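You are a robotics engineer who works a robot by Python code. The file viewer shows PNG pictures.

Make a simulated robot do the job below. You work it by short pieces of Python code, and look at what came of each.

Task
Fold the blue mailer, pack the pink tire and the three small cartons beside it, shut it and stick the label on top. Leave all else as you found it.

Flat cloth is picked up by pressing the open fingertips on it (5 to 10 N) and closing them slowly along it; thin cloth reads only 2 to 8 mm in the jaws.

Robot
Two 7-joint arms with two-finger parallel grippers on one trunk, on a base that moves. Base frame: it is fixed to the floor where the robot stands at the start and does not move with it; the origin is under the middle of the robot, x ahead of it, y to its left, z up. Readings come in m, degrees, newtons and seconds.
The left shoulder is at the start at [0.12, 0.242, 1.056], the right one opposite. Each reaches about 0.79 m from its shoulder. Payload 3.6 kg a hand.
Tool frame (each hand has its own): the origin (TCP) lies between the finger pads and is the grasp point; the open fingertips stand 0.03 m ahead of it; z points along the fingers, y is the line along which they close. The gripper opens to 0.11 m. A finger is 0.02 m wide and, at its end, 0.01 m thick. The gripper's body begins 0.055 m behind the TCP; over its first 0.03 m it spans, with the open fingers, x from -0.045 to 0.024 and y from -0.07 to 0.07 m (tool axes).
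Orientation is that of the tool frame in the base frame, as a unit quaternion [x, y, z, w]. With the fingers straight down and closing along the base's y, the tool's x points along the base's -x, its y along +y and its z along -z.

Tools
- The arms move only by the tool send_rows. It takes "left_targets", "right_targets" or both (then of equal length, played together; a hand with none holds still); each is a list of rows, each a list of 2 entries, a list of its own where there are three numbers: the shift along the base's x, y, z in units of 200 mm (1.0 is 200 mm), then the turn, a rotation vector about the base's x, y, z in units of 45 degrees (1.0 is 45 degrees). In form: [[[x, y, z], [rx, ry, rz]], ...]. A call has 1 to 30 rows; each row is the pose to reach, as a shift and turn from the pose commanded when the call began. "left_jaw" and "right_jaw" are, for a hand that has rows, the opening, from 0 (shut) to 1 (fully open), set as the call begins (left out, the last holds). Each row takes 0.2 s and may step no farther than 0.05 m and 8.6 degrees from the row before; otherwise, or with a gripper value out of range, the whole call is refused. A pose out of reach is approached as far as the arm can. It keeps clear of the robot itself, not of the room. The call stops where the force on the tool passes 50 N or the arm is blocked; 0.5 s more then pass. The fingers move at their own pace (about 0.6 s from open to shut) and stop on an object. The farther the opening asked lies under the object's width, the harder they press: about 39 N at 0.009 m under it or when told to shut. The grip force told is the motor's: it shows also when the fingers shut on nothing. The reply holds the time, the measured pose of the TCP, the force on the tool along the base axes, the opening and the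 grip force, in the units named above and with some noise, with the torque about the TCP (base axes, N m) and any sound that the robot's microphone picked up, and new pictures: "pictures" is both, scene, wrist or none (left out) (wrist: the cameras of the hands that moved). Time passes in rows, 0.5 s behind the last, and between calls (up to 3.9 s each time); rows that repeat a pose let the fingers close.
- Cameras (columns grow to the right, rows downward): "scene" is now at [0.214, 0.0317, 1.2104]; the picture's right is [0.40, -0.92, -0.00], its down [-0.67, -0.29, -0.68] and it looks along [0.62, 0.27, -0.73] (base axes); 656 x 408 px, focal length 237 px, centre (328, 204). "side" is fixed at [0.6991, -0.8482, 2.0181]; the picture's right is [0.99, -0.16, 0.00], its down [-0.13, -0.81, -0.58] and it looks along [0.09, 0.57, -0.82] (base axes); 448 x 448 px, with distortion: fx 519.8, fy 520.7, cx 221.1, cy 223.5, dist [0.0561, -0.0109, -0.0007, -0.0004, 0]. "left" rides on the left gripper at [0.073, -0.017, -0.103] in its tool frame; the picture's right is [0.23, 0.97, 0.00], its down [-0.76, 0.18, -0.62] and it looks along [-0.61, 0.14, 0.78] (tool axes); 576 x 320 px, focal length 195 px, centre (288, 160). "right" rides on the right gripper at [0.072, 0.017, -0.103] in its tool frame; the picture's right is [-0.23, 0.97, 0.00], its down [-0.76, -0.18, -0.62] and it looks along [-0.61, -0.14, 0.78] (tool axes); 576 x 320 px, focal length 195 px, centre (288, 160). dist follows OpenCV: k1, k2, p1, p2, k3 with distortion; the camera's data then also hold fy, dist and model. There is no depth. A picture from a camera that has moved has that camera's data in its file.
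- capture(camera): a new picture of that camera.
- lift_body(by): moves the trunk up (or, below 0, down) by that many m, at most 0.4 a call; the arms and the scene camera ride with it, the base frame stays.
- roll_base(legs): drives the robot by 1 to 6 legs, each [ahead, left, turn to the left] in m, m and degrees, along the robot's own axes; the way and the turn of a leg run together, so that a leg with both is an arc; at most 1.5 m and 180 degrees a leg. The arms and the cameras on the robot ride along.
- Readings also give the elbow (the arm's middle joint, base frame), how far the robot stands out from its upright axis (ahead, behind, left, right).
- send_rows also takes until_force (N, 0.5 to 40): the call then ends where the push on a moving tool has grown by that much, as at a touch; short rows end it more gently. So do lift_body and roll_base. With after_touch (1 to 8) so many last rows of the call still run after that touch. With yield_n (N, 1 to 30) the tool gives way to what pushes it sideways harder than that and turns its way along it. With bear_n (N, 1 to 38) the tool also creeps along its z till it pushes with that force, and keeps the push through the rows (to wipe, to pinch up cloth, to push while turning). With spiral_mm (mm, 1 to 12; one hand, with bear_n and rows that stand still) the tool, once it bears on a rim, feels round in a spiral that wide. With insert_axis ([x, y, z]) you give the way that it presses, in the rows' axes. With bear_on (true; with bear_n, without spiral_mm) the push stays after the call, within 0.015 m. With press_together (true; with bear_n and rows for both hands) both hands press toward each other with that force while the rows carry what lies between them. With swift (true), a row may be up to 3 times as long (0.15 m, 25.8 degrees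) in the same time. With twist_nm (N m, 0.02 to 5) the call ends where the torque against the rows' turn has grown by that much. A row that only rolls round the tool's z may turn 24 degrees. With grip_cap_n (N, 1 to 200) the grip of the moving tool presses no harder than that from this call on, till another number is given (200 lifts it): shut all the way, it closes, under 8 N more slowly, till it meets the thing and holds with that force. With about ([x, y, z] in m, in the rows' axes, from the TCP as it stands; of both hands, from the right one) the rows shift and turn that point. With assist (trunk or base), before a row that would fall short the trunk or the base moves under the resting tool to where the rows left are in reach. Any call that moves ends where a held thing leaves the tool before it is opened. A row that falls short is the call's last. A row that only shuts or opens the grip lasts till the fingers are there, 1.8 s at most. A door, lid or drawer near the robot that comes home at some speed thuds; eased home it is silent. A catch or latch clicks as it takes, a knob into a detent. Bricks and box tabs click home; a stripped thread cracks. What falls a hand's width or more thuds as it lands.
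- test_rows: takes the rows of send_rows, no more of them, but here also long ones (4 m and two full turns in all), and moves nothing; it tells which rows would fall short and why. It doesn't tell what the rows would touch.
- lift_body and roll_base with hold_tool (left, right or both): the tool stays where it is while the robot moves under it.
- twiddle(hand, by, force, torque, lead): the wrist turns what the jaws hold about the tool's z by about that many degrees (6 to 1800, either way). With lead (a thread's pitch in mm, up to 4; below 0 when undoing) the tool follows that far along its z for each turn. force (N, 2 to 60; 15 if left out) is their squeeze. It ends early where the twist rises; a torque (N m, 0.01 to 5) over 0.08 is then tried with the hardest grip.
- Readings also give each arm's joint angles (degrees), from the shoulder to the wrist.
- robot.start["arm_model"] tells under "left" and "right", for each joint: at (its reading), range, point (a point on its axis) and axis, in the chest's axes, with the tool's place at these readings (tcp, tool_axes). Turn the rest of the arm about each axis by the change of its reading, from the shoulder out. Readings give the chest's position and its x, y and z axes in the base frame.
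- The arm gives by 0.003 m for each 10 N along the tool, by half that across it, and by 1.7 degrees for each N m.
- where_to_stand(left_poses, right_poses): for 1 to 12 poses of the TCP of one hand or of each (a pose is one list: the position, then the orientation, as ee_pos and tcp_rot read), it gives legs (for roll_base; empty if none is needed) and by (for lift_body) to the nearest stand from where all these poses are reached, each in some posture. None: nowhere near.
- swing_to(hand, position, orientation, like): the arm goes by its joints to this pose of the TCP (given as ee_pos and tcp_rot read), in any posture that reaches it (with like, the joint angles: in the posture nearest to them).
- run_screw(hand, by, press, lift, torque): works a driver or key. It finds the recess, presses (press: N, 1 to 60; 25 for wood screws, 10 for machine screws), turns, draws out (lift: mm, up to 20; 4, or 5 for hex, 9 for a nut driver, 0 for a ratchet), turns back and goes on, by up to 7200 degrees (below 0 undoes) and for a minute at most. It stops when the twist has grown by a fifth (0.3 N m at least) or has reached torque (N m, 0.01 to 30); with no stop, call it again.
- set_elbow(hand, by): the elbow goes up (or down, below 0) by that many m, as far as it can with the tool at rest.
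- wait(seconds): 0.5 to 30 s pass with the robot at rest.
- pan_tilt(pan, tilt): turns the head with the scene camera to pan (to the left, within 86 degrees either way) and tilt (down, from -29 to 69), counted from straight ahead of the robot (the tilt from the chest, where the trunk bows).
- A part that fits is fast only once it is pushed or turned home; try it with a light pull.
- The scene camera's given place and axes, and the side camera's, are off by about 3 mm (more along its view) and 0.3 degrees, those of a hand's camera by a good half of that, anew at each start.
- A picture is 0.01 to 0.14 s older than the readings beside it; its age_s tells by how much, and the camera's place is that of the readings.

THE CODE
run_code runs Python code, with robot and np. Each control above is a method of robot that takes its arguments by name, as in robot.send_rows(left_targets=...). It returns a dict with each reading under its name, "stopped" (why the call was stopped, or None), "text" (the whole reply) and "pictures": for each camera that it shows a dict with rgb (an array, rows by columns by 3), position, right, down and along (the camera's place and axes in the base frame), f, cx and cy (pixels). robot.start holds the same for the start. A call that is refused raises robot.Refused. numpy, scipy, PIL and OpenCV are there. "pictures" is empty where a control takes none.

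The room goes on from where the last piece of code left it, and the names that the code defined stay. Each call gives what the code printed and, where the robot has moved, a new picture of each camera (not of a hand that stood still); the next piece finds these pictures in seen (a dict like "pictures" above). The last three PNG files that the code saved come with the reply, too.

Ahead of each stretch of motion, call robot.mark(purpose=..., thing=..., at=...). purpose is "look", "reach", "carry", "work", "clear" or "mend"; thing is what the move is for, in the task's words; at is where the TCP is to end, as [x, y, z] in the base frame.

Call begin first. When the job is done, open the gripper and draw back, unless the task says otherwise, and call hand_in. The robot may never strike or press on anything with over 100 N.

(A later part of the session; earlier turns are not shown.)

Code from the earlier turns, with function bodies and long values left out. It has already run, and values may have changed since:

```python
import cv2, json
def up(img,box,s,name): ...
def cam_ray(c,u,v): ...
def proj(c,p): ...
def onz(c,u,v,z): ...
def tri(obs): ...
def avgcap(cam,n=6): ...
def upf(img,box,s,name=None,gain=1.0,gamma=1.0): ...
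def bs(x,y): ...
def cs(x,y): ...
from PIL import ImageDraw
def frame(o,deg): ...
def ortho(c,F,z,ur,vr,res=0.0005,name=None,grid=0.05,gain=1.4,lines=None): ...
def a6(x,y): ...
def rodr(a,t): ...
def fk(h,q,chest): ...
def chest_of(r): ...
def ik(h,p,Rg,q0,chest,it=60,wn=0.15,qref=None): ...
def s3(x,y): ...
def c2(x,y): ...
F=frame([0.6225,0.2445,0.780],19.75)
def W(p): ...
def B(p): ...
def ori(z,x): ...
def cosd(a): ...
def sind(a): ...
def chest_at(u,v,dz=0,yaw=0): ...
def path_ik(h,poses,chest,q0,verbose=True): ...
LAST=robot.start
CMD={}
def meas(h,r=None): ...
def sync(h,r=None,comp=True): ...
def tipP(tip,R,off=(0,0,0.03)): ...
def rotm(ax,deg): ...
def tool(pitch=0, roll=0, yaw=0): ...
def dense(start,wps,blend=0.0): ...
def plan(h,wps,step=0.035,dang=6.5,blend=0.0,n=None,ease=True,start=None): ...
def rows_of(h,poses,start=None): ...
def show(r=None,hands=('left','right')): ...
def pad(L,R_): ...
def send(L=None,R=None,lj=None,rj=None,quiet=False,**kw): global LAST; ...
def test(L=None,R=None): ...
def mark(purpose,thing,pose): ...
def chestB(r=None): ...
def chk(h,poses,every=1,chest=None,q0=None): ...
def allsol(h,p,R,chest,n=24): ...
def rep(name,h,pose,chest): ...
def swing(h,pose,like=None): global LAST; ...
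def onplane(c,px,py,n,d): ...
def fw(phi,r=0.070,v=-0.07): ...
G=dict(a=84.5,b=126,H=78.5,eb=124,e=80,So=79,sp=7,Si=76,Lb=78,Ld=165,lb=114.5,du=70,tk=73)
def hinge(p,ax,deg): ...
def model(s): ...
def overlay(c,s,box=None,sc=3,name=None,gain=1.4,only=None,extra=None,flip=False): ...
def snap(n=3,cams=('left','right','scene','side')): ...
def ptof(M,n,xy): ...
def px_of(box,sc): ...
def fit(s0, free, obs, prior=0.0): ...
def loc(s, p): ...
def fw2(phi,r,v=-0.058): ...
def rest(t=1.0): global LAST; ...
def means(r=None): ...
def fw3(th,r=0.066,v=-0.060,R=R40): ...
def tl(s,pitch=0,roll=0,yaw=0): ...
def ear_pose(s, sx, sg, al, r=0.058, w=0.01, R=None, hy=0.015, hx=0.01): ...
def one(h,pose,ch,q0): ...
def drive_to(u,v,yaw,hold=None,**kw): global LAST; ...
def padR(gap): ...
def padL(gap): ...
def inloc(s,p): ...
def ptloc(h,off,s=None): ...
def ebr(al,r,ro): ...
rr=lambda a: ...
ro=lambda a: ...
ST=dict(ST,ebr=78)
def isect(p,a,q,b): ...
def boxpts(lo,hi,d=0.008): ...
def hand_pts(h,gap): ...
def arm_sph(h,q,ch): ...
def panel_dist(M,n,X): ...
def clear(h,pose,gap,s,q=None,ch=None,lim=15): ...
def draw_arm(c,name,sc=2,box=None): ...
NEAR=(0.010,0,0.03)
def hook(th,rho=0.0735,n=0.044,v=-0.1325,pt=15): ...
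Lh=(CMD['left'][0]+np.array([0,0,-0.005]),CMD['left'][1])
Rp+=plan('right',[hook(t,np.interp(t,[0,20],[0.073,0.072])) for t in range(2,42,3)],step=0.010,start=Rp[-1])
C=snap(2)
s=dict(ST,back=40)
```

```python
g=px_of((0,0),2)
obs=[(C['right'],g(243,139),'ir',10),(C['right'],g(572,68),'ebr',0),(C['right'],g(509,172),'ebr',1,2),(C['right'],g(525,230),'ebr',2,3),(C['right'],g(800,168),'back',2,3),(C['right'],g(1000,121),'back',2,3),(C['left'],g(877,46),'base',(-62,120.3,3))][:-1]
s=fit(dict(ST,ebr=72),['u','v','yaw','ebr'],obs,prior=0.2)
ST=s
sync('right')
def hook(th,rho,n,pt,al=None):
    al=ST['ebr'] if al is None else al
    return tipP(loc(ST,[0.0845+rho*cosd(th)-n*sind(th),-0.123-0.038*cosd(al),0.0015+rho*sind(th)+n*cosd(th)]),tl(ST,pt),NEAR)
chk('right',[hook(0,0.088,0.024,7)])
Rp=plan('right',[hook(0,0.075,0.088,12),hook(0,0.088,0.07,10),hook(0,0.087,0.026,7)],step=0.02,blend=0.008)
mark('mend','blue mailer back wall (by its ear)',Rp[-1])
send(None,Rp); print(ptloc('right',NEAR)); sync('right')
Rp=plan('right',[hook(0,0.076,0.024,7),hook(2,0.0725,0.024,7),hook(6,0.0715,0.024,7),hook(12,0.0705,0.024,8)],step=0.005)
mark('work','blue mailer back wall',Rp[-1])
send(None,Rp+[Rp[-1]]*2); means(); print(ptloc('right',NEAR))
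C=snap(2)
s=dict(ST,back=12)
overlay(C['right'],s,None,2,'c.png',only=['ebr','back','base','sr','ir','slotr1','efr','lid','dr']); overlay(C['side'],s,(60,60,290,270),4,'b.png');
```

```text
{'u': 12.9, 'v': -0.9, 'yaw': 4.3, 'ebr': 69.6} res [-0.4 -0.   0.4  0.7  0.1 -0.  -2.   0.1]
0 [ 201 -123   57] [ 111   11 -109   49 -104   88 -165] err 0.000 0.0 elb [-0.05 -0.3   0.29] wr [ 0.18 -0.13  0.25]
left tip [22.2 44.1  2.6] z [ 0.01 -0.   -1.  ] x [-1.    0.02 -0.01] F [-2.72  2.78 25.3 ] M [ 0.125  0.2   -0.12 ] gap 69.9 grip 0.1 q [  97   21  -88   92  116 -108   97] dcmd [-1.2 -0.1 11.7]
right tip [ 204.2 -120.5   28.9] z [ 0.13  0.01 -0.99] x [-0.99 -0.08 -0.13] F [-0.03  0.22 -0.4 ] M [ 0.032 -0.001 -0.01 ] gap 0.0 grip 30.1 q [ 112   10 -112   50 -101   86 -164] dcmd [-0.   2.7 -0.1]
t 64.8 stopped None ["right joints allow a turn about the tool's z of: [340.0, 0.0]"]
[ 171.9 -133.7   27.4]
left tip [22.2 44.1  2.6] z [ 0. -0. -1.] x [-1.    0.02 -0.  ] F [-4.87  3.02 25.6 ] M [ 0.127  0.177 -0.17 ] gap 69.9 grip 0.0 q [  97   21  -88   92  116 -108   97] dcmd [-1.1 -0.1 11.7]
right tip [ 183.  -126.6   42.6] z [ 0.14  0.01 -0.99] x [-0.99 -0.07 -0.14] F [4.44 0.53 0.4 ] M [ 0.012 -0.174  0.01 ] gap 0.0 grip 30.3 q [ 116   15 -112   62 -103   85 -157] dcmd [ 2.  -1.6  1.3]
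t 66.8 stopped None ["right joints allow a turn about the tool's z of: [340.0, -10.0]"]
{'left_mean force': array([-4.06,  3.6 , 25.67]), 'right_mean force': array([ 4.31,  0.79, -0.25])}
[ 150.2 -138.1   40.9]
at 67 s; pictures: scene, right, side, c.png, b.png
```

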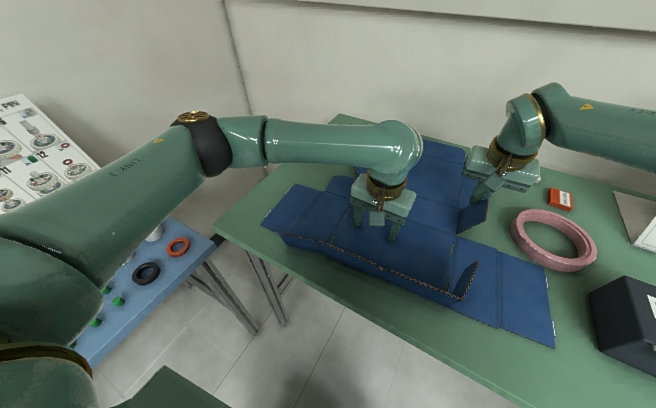

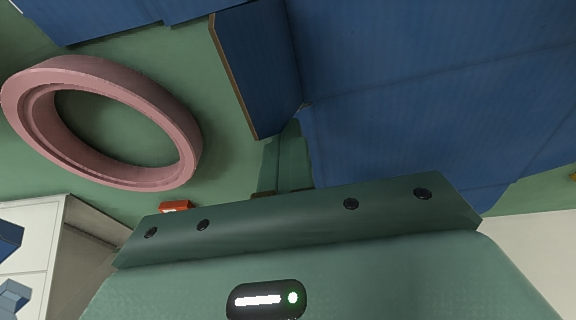

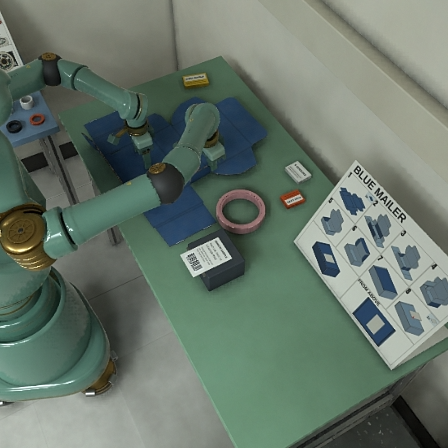

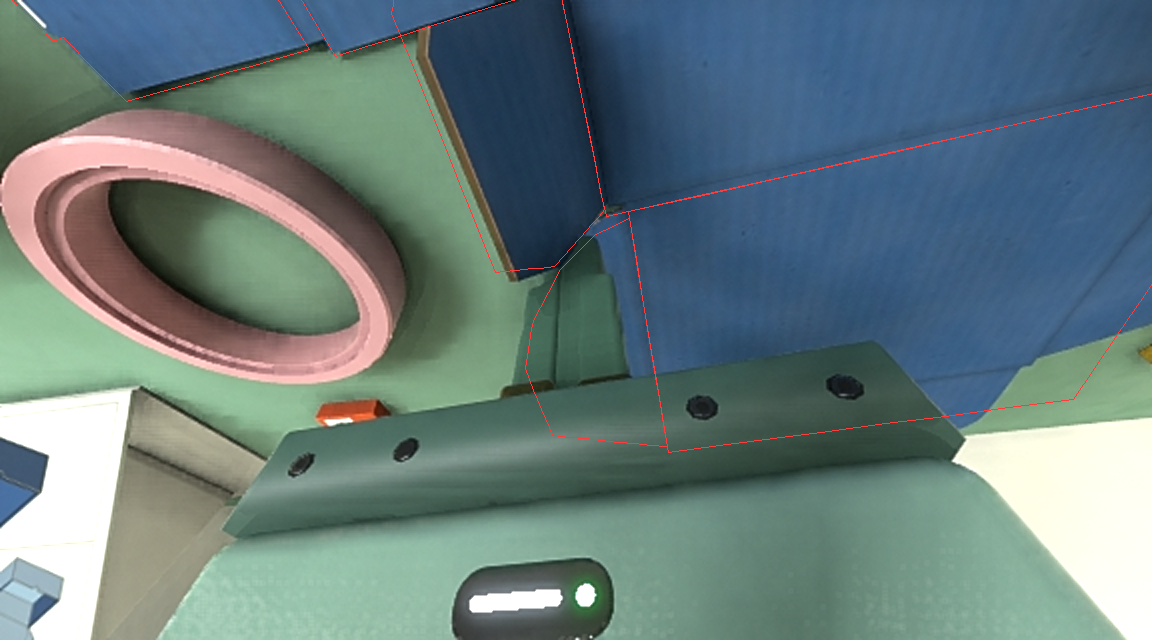

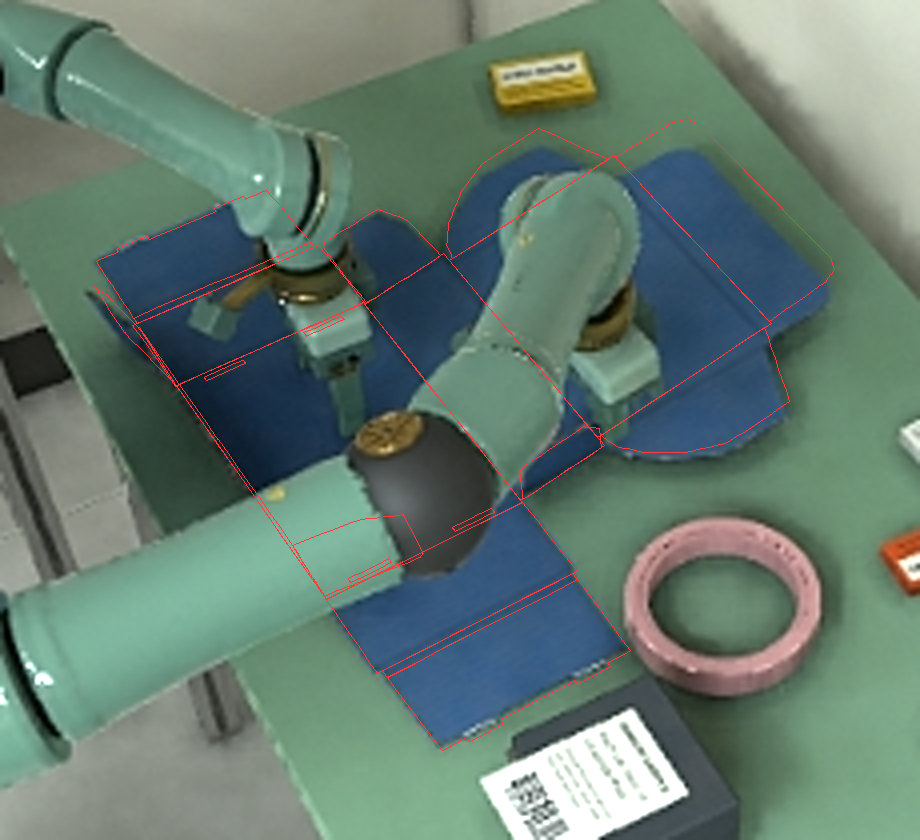

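```python
p,R=CMD['right']; e0=inloc(ST,p+R@np.array(NEAR)); print(e0*1000, np.hypot(e0[0]-0.0845,e0[2]-0.0015))
VH=e0[1]+0.001
def hook2(ph,Rr,pt): return tipP(loc(ST,[0.0845+Rr*cosd(ph),VH,0.0015+Rr*sind(ph)]),tl(ST,pt),NEAR)
Rp=plan('right',[hook2(ph,np.interp(ph,[31,38],[0.0742,0.0725]),np.interp(ph,[31,110],[8,28])) for ph in range(33,73,3)],step=0.009)
mark('work','blue mailer back wall',hook2(108,0.0725,28))
send(None,Rp+[Rp[-1]]*2); means(); print(ptloc('right',NEAR))
C=snap(2)
s=dict(ST,back=50)
overlay(C['right'],s,None,2,'c.png',only=['ebr','back','base','sr','ir','slotr1','efr','lid','dr']); overlay(C['side'],s,(60,60,290,270),4,'b.png');
```

```text
[ 148.46952527 -136.25590863   39.63331662] 0.07447314952383843
left tip [21.7 43.9  1.6] z [ 0. -0. -1.] x [-1.    0.03 -0.  ] F [-5.57  1.36 26.  ] M [ 0.084  0.204 -0.38 ] gap 70.0 grip 0.0 q [  97   20  -88   92  116 -108   97] dcmd [-1.6 -0.4 10.7]
right tip [ 141.9 -128.2   78.6] z [ 0.33  0.03 -0.94] x [-0.94 -0.07 -0.33] F [ 9.24 -0.02  7.5 ] M [-0.004 -0.307  0.06 ] gap 0.0 grip 30.5 q [ 123   25 -113   90 -115   79 -134] dcmd [ 2.4 -1.2  4.5]
t 68.9 stopped None ["right joints allow a turn about the tool's z of: [330.0, -40.0]"]
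{'left_mean force': array([-5.73,  1.79, 25.72]), 'right_mean force': array([9.24, 0.42, 7.34])}
[ 109.7 -136.6   75. ]
at 69 s; pictures: scene, right, side, c.png, b.png
```

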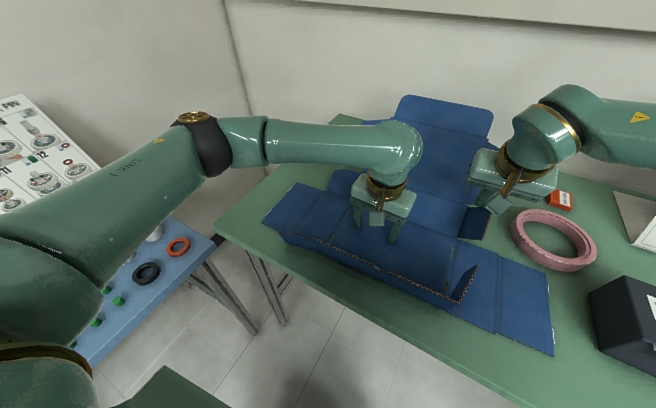

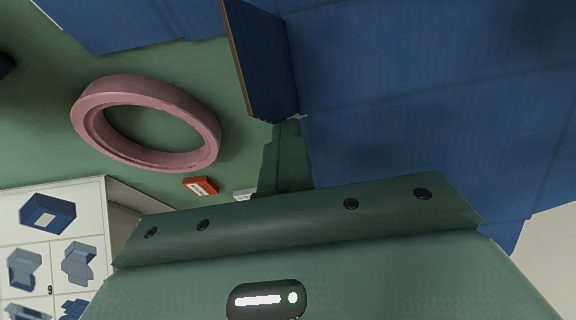

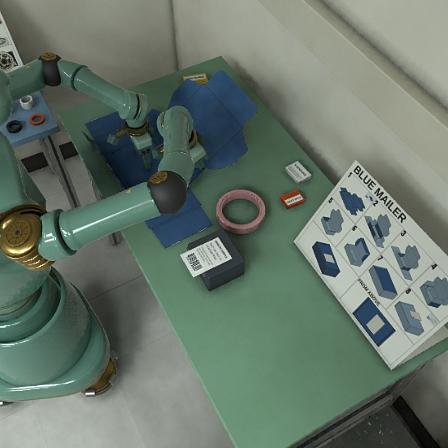

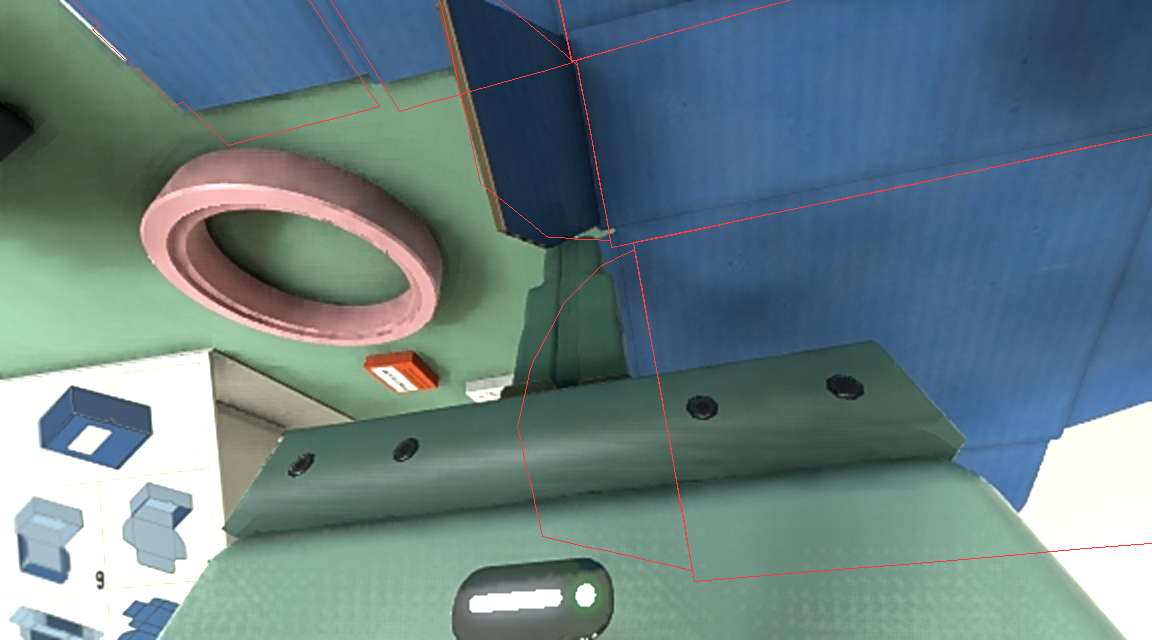

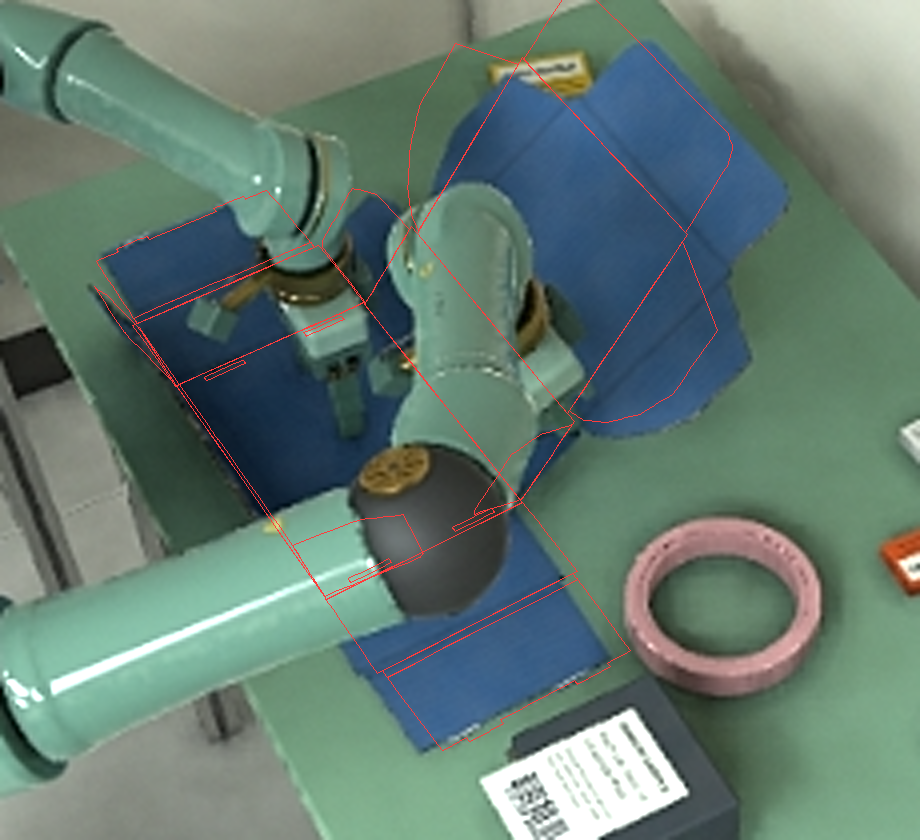

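```python
g=px_of((0,0),2); f=px_of((60,60),4)
overlay(C['left'],None,None,2,'a.png')
obs=[(C['right'],g(185,109),'ir',10),(C['right'],g(568,39),'ebr',0),(C['right'],g(502,231),'ebr',3),(C['right'],g(470,115),'ebr',2,3),(C['right'],g(800,190),'back',2,3),(C['right'],g(1000,150),'back',2,3),(C['right'],g(1060,438),'lid',2),
(C['side'],f(422,751),'ir',1),(C['side'],f(609,661),'ir',10),(C['side'],f(100,258),'il',1),(C['side'],f(752,358),'dr',5),(C['side'],f(515,78),'dl',5)]
ST=fit(dict(ST,back=40,lid=-8,yaw=1.5),['u','v','yaw','ebr','back','lid'],obs,prior=0.02)
e=ptloc('right',NEAR); d=e[[0,2]]-[84.5,1.5]; th=ST['back']; print(e,'R',np.hypot(*d),'phi',np.degrees(np.arctan2(d[1],d[0])),'rho,n',d@[cosd(th),sind(th)],d@[-sind(th),cosd(th)],'M',d[1]*9.24-d[0]*7.34)
overlay(C['right'],ST,None,2,'c.png',only=['ebr','back','base','sr','ir','slotr1','efr','lid','dr']);
```

```text
{'u': 6.6, 'v': 0.0, 'yaw': 2.1, 'ebr': 71.0, 'back': 33.4, 'lid': 0.3} res [ 0.6  0.  -0.5 -1.1 -0.1  0.2  0.1  0.3  1.4  0.1 -0.2 -1.2  1.7  0.6
  0.5 -0.  -0.6  0.1  2.1 -1.5 -0.2]
[ 121.3 -133.3   75. ] R 82.19787101865839 phi 63.403775931812284 rho,n 71.19173997500836 41.088029392157466 M 409.028
at 69 s; pictures: a.png, c.png
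```

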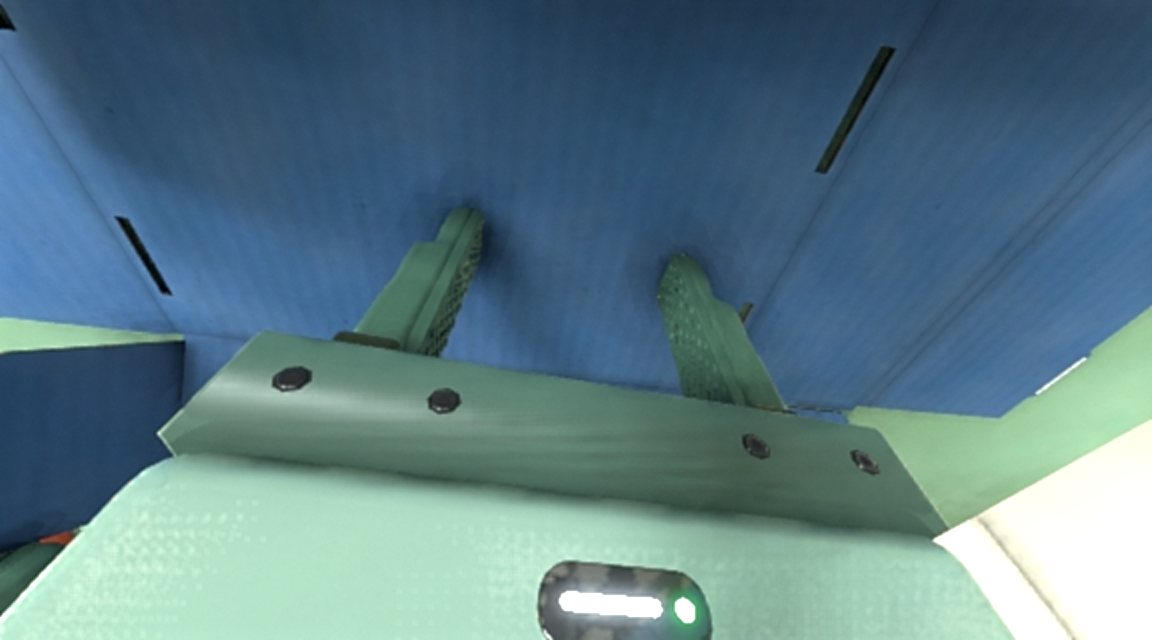

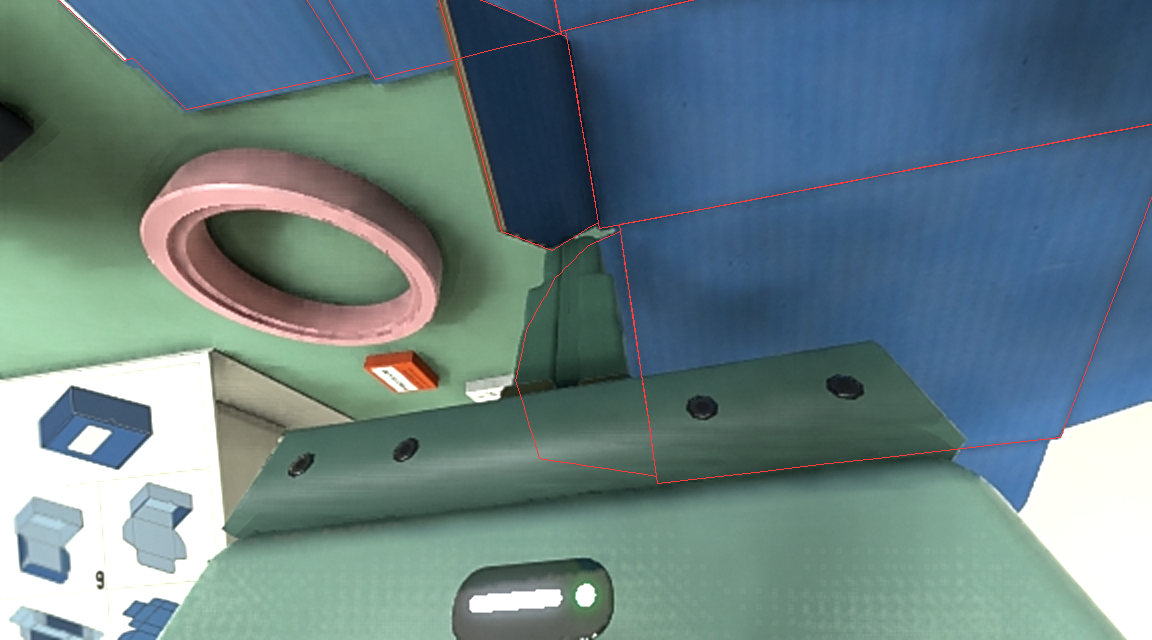

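```python
p,R=CMD['right']; e0=inloc(ST,p+R@np.array(NEAR)); print(e0*1000, np.hypot(e0[0]-0.0845,e0[2]-0.0015))
VH=e0[1]-0.001
Rp=plan('right',[hook2(ph,0.0768,np.interp(ph,[63,115],[18.5,22])) for ph in range(66,100,3)],step=0.008)
send(None,Rp+[Rp[-1]]*2); means(); print(ptloc('right',NEAR))
C=snap(2)
s=dict(ST,back=69)
overlay(C['right'],s,None,2,'c.png',only=['ebr','back','base','sr','ir','slotr1','efr','lid','dr']); overlay(C['left'],s,None,2,'b.png',only=['ebr','back','base','slotr1','slotl0','il','ebl']);
```

```text
[ 118.43312543 -132.08600319   70.45159743] 0.0768490714958899
left tip [21.7 43.8  1.6] z [ 0. -0. -1.] x [-1.    0.03 -0.  ] F [-5.06  1.29 24.7 ] M [ 0.08   0.194 -0.37 ] gap 70.0 grip 0.0 q [  97   20  -88   92  116 -108   97] dcmd [-1.7 -0.5 10.7]
right tip [  93.9 -131.4   85.7] z [ 0.36  0.01 -0.93] x [-0.93 -0.03 -0.36] F [ 3.07 -0.04 10.  ] M [-0.006 -0.104  0.01 ] gap 0.0 grip 30.3 q [ 127   28 -114  104 -120   81 -121] dcmd [ 0.6 -1.4  4.5]
t 71.0 stopped None ["right joints allow a turn about the tool's z of: [320.0, -60.0]"]
{'left_mean force': array([-4.65,  1.11, 24.35]), 'right_mean force': array([2.54, 0.2 , 9.1 ])}
[  73.2 -134.5   81.8]
at 71 s; pictures: scene, right, side, c.png, b.png
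```

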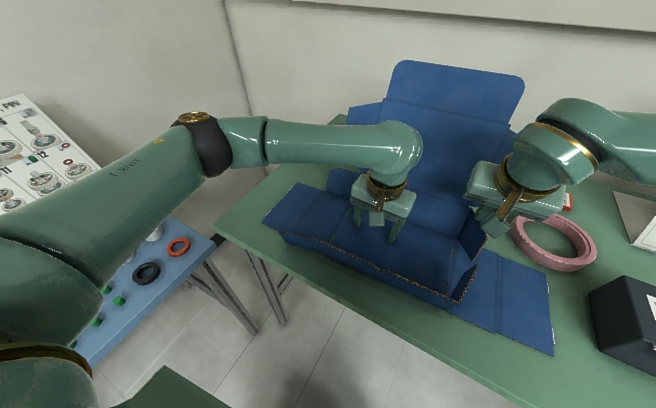

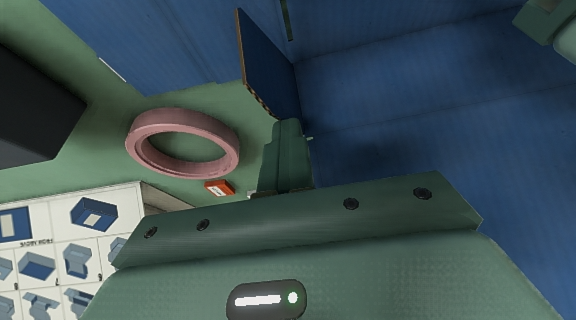

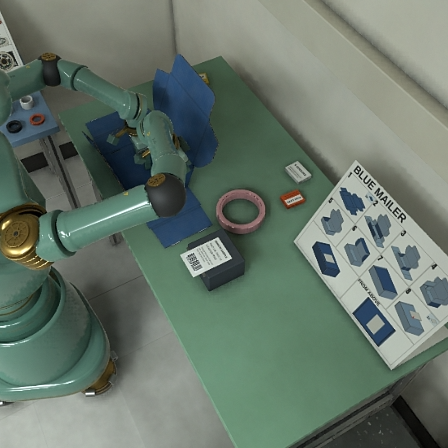

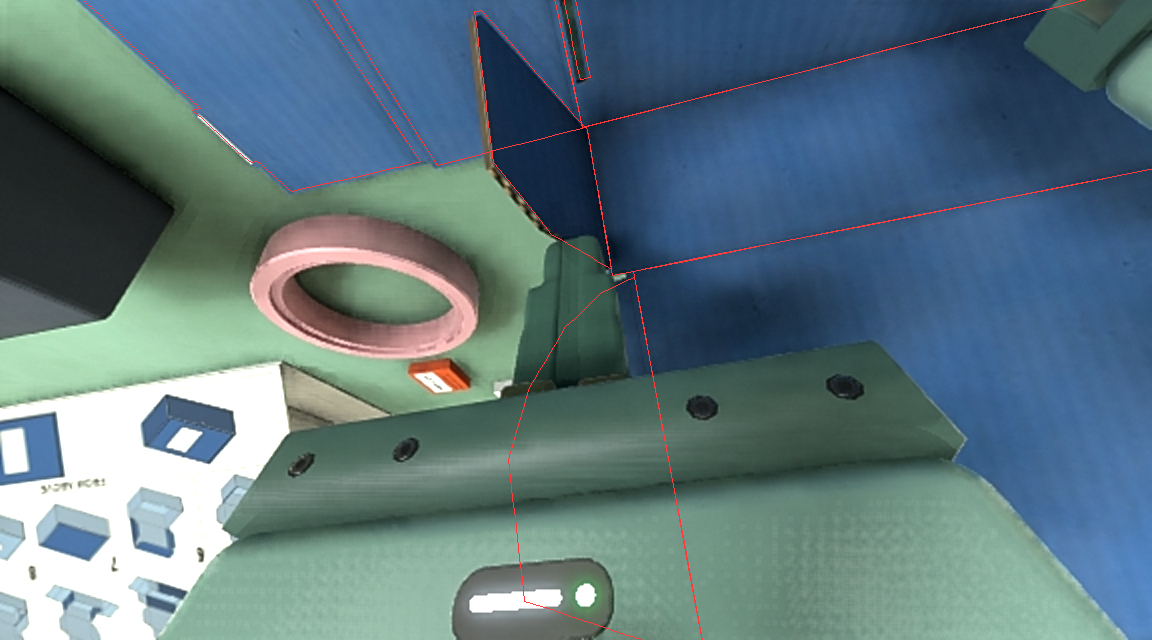

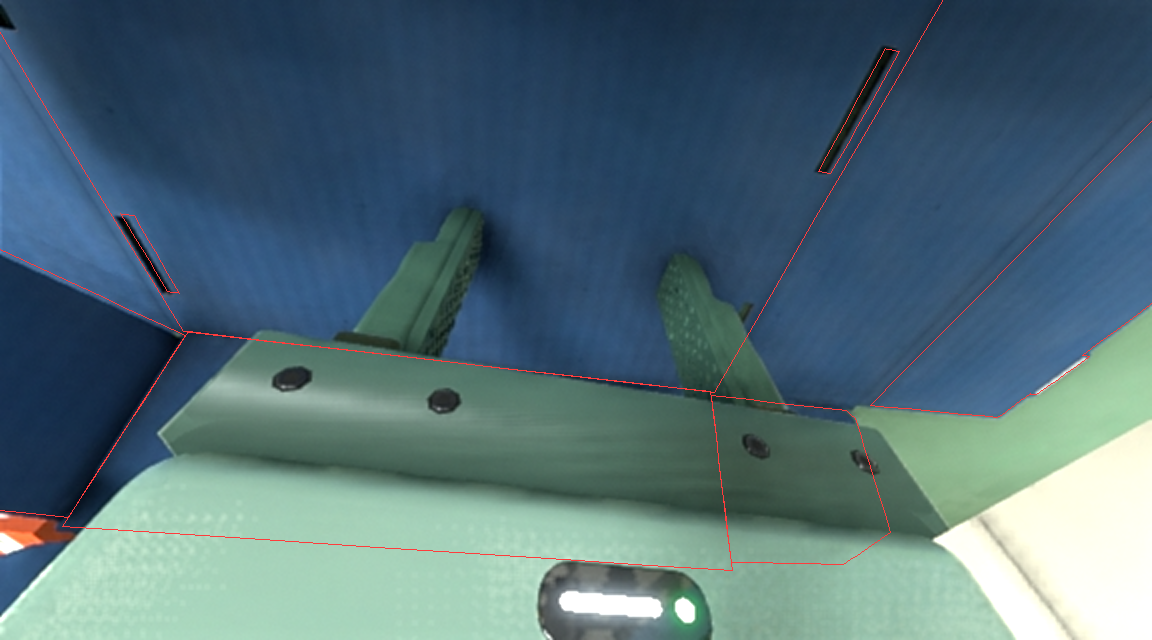

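```python
def hk(u,w,pt=22): return tipP(loc(ST,[u,VH,w]),tl(ST,pt),NEAR)
Rp=plan('right',[hook2(ph,0.0768,np.interp(ph,[63,115],[18.5,22])) for ph in range(102,119,3)]+[hk(0.0458,0.066),hk(0.0455,0.061)],step=0.005,blend=0.003)
mark('work','blue mailer back wall',Rp[-1])
send(None,Rp+[Rp[-1]]*2); means(); print(ptloc('right',NEAR))
C=snap(2)
s=dict(ST,back=90)
overlay(C['right'],s,None,2,'c.png',only=['ebr','back','base','sr','ir','slotr1','efr','lid','dr']); overlay(C['scene'],s,(240,0,600,360),3,'b.png');
```

```text
left tip [21.7 43.8  1.6] z [ 0.01  0.   -1.  ] x [-1.    0.03 -0.01] F [-0.69  0.14 23.8 ] M [ 0.072  0.112 -0.36 ] gap 70.0 grip 0.1 q [  97   20  -88   91  116 -107   96] dcmd [-1.7 -0.4 10.7]
right tip [  62.8 -132.2   76.2] z [ 0.37  0.02 -0.93] x [-0.93 -0.03 -0.37] F [-7.32 -2.05 24.4 ] M [-0.076  0.144 -0.04 ] gap 0.0 grip 30.3 q [ 127   30 -114  112 -124   82 -114] dcmd [-3.2 -1.3 11.1]
t 73.3 stopped None ["right joints allow a turn about the tool's z of: [310.0, -70.0]"]
{'left_mean force': array([-0.11,  0.67, 22.99]), 'right_mean force': array([-6.8 , -1.2 , 24.46])}
[  42.2 -134.2   72.1]
at 73 s; pictures: scene, right, side, c.png, b.png
```

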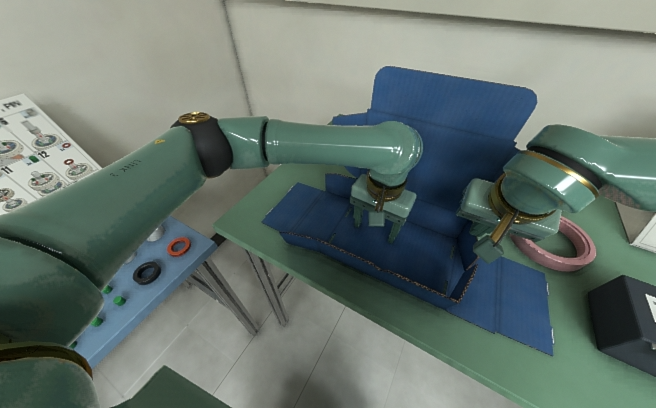

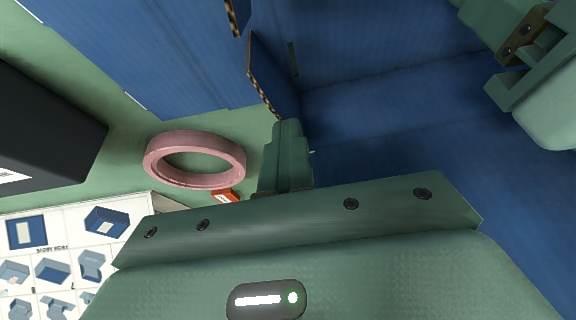

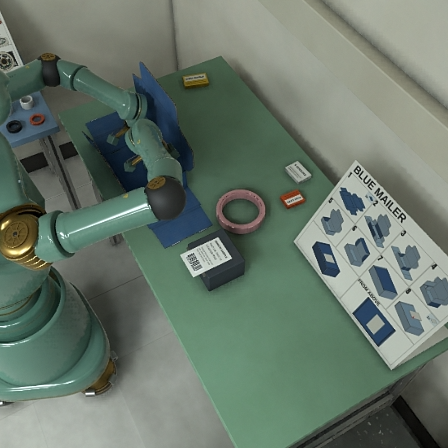

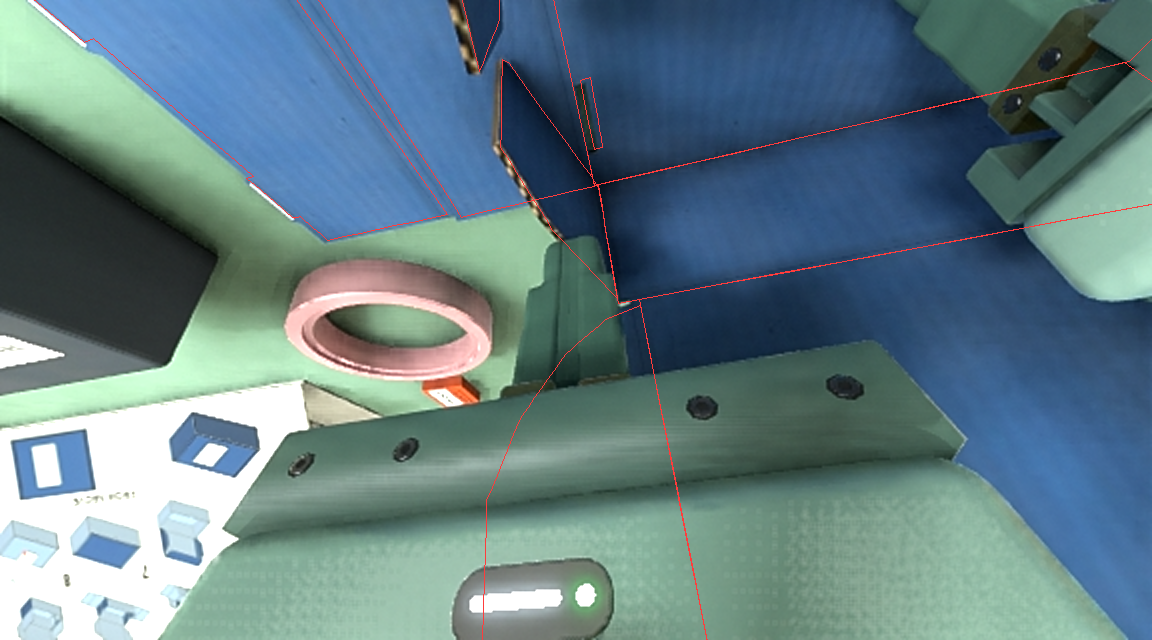

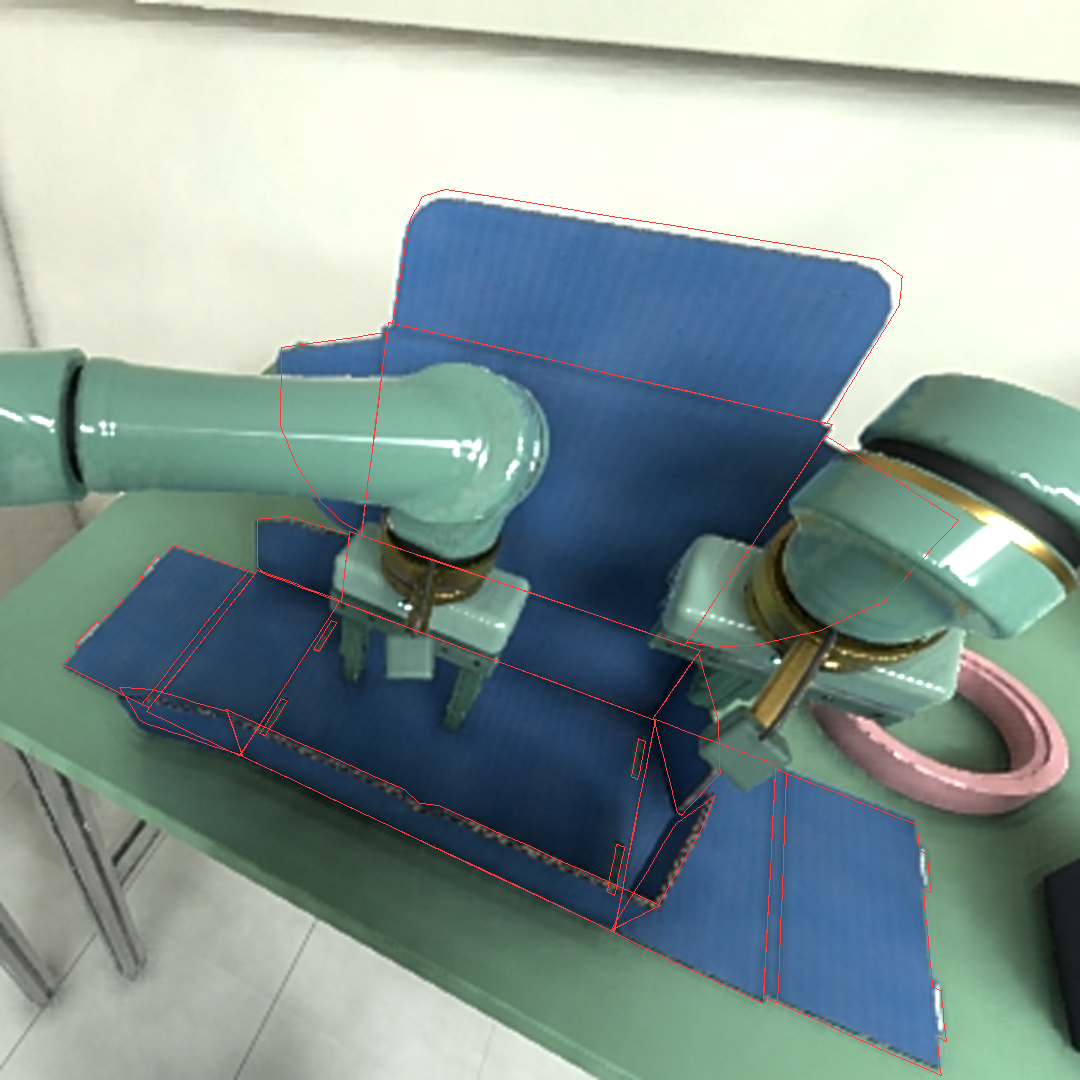

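```python
ST=dict(ST,back=90.3,lid=0)
G['tk']=70; G['e']=78.5; G['eb']=123.3
def touch(h,s,panel,xy,R,gap=0.0,side=-1,off=(0,0,0.03),push=0.0):
    # put the tool point off over the panel's point xy and move it along the normal till the fingers just touch (side -1: outer face)
    M=model(s); T=M['_T'][panel]; n=T[:3,2]*side; c=(T@np.array([xy[0],xy[1],1.5,1]))[:3]/1000
    p,_=tipP(c,R,off); X=hand_pts(h,gap)['fing']@R.T+p
    hgt=(X-c)@n; flat=X-hgt[:,None]*n; ins=panel_dist(M,panel,flat)<-1.4
    return (p+n*(0.0015-hgt[ins].min()-push),R)
def ebl_pose(al):
    r=np.interp(al,[0,60,110],[60,50,57]); ro=np.interp(al,[30,90,150],[-35,-25,-8]); pt=np.interp(al,[20,90,140],[0,15,26]); hh=np.interp(al,[60,140],[24,40])
    return touch('left',dict(ST,ebl=al),'ebl',(84.5+hh,123.3+r),tl(ST,pt,ro))
for al in (-10,0,30,60,90,120,145,162): print(al,np.round(inloc(ST,ebl_pose(al)[0]+0.03*ebl_pose(al)[1][:,2])*1000),clear('left',ebl_pose(al),0,dict(ST,ebl=al)))
sync('left')
app=[tipP(loc(ST,[0.018,0.06,0.022]),tl(ST)),tipP(loc(ST,[0.03,0.17,0.035]),tl(ST,0,-20)),tipP(loc(ST,[0.06,0.228,0.03]),tl(ST,0,-35)),tipP(loc(ST,[0.104,0.228,0.028]),tl(ST,0,-35)),tipP(loc(ST,[0.108,0.187,0.026]),tl(ST,0,-35))]
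Lp=plan('left',app,step=0.03,blend=0.012)
for P_ in Lp: print(clear('left',P_,0.0,ST),end=' ')
print(); chk('left',Lp+[ebl_pose(a) for a in range(0,163,18)],4);
```

```text
-10 [109. 180.  26.] {'fing-ebl': 0, 'body-dl': 7}
0 [ 96. 183.  26.] {'fing-ebl': 0, 'body-dl': 10}
30 [ 69. 178.  25.] {'fing-ebl': 0, 'body-dl': 6}
60 [ 48. 161.  25.] {'fing-ebl': 0, 'body-dl': 2}
90 [ 30. 135.  31.] {'fing-ebl': 0}
120 [ 28. 107.  37.] {'fing-ebl': 0}
145 [40. 85. 41.] {'fing-ebl': 0}
162 [54. 73. 41.] {'fing-ebl': 0}
{'fing-base': 3, 'arm-lid': 22, 'arm-tuck': 25} {'arm-lid': 20, 'arm-tuck': 20} {'arm-lid': 17, 'arm-tuck': 17, 'arm-dl': 17} {'body-lid': 12, 'body-dl': 13, 'arm-dl': 17} {'body-lid': 10, 'body-dl': 10, 'arm-dl': 15} {'body-dl': 6, 'arm-dl': 23} {'body-dl': 2} {} {} {} {} {'body-dl': 13} 
0 [22 51 36] [  99   22  -91   92  117 -105   97] err 0.000 0.0 elb [-0.13  0.29  0.24] wr [0.02 0.05 0.23]
4 [ 28 154  61] [  92   42  -77   95  122 -100   77] err 0.000 0.0 elb [-0.2   0.39  0.23] wr [0.03 0.2  0.24]
8 [ 72 248  54] [  77   41  -49   69  132 -111   52] err 0.000 0.0 elb [-0.22  0.39  0.17] wr [0.07 0.36 0.21]
12 [ 95 204  50] [  77   33  -46   66  126 -111   55] err 0.000 0.0 elb [-0.19  0.35  0.16] wr [0.09 0.31 0.21]
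16 [ 34 167  54] [ 73  47 -56 101 110 -89  69] err 0.000 0.0 elb [-0.25  0.41  0.17] wr [-0.01  0.25  0.22]
20 [29 91 68] [ 89  38 -77 115  86 -95 101] err 0.000 0.0 elb [-0.19  0.37  0.21] wr [-0.05  0.12  0.24]
21 [45 78 68] [ 91  34 -79 111  86 -96 101] err 0.000 0.0 elb [-0.17  0.35  0.21] wr [-0.04  0.1   0.24]
at 73 s; pictures: none, as the robot has not moved
```

```python
def ebl_pose(al):
    r=np.interp(al,[0,60,110],[60,52,57]); ro=np.interp(al,[30,90,150],[-46,-28,-8]); pt=np.interp(al,[15,60,90,140],[0,14,19,26]); hh=np.interp(al,[60,140],[24,40])
    return touch('left',dict(ST,ebl=al),'ebl',(84.5+hh,123.3+r),tl(ST,pt,ro))
print([clear('left',ebl_pose(al),0,dict(ST,ebl=al)) for al in (-10,0,20,40,60,80,120,162)])
app=[tipP(loc(ST,[0.012,0.06,0.022]),tl(ST,3)),tipP(loc(ST,[0.008,0.16,0.035]),tl(ST,3,-22)),tipP(loc(ST,[0.045,0.228,0.03]),tl(ST,0,-46)),tipP(loc(ST,[0.108,0.228,0.028]),tl(ST,0,-46)),tipP(loc(ST,[0.108,0.187,0.026]),tl(ST,0,-46))]
Lp=plan('left',app,step=0.03,blend=0.012)
print([clear('left',P_,0.0,ST) for P_ in Lp])
Rh=(CMD['right'][0]+np.array([-0.003,-0.0005,-0.001]),CMD['right'][1])
mark('reach','blue mailer back left ear',Lp[-1])
send(Lp,[Rh],lj=0.0); sync('left')
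C=snap(2)
overlay(C['left'],ST,None,2,'c.png',only=['ebl','back','base','sl','il','dl']); overlay(C['right'],ST,None,2,'b.png',only=['ebr','back','base','ebl','ir','slotr1','efr','slotl1']);
```

```text
[{'fing-ebl': 0}, {'fing-ebl': 0}, {'fing-ebl': 0}, {'fing-ebl': 0}, {'fing-ebl': 0, 'body-dl': 13}, {'fing-ebl': 0}, {'fing-ebl': 0}, {'fing-ebl': 0}]
[{'fing-base': 3}, {}, {}, {}, {}, {}, {}, {}, {}, {}, {}, {}, {}]
left tip [111.5 193.7  23.6] z [ 0.02 -0.72 -0.69] x [-1.   -0.04  0.01] F [-0.32  0.01  0.5 ] M [ 0.028 -0.01   0.   ] gap 0.0 grip 29.5 q [  84   35  -64   53  145 -100   38] dcmd [ 3.8  3.  -2.7]
right tip [  62.8 -132.2   76.3] z [ 0.38  0.02 -0.92] x [-0.92 -0.03 -0.38] F [ 0.21 -2.09 27.5 ] M [-0.135 -0.079  0.   ] gap 0.0 grip 30.2 q [ 127   30 -114  113 -125   82 -113] dcmd [-0.5 -0.7 12.1]
t 77.1 stopped None ["left joints allow a turn about the tool's z of: [230.0, -140.0]", "right joints allow a turn about the tool's z of: [310.0, -70.0]"]
at 77 s; pictures: scene, left, side, c.png, b.png
```

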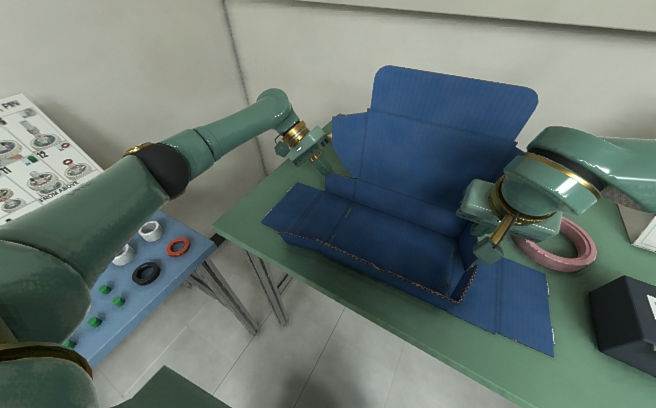

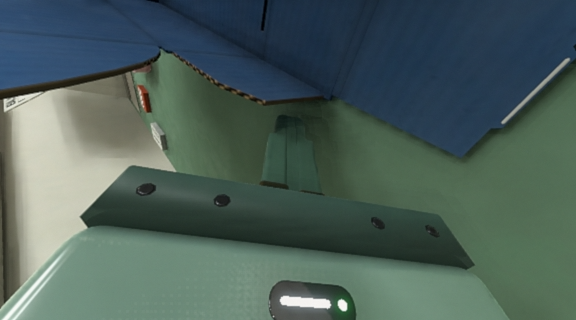

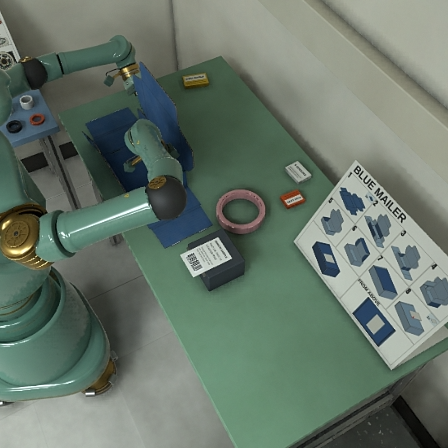

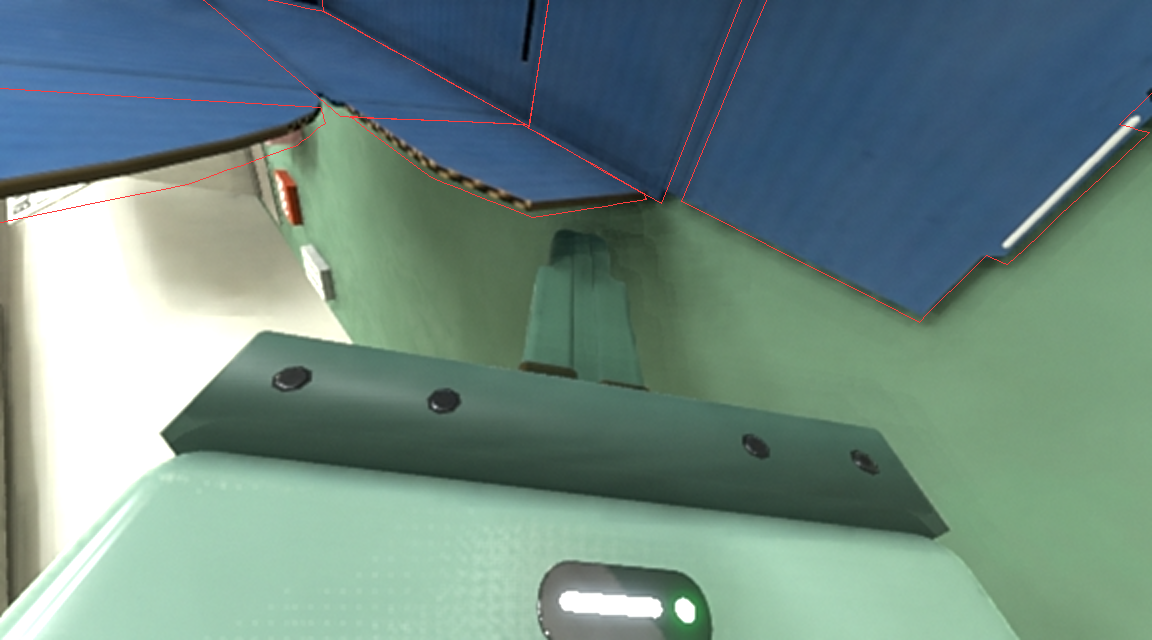

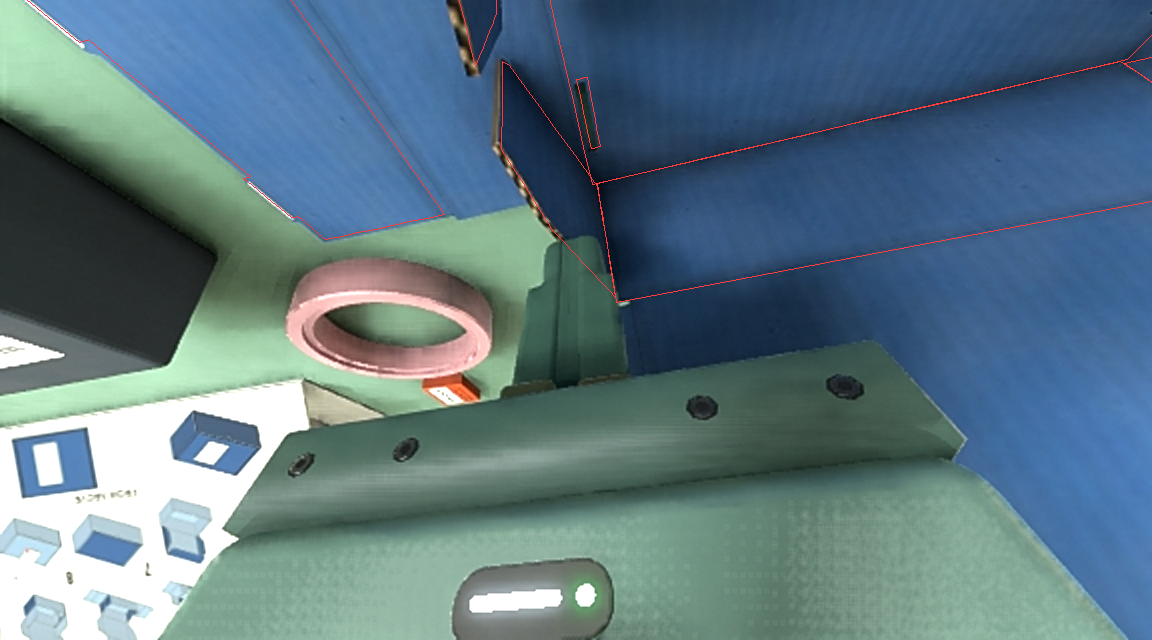

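```python
Lp=plan('left',[ebl_pose(a) for a in range(-4,71,4)],step=0.011,dang=4,blend=0.003)
mark('work','blue mailer back left ear',ebl_pose(162))
send(Lp+[Lp[-1]]*2); means()
C=snap(2); s=dict(ST,ebl=70)
overlay(C['left'],s,None,2,'c.png',only=['ebl','back','base','sl','il','dl']); overlay(C['right'],s,None,2,'b.png',only=['ebr','back','base','ebl','ir','slotr1','efr','slotl1']);
```

```text
left tip [ 39.4 155.8  24.7] z [ 0.28 -0.54 -0.8 ] x [-0.96 -0.18 -0.22] F [-0.19  1.55 -0.2 ] M [ 0.022  0.003 -0.03 ] gap 0.0 grip 29.4 q [ 76  54 -65 104 109 -71  61] dcmd [-2.2 -1.8 -2.4]
right tip [  62.8 -132.1   76.3] z [ 0.38  0.02 -0.92] x [-0.92 -0.03 -0.38] F [ 0.69 -2.8  28.1 ] M [-0.144 -0.076 -0.04 ] gap 0.0 grip 30.1 q [ 127   30 -114  113 -125   82 -113] dcmd [-0.4 -0.7 12.1]
t 79.6 stopped None ["left joints allow a turn about the tool's z of: [240.0, -110.0]"]
{'left_mean force': array([1.03, 0.32, 0.77]), 'right_mean force': array([-0.13, -2.42, 28.45])}
at 80 s; pictures: scene, left, side, c.png, b.png
```

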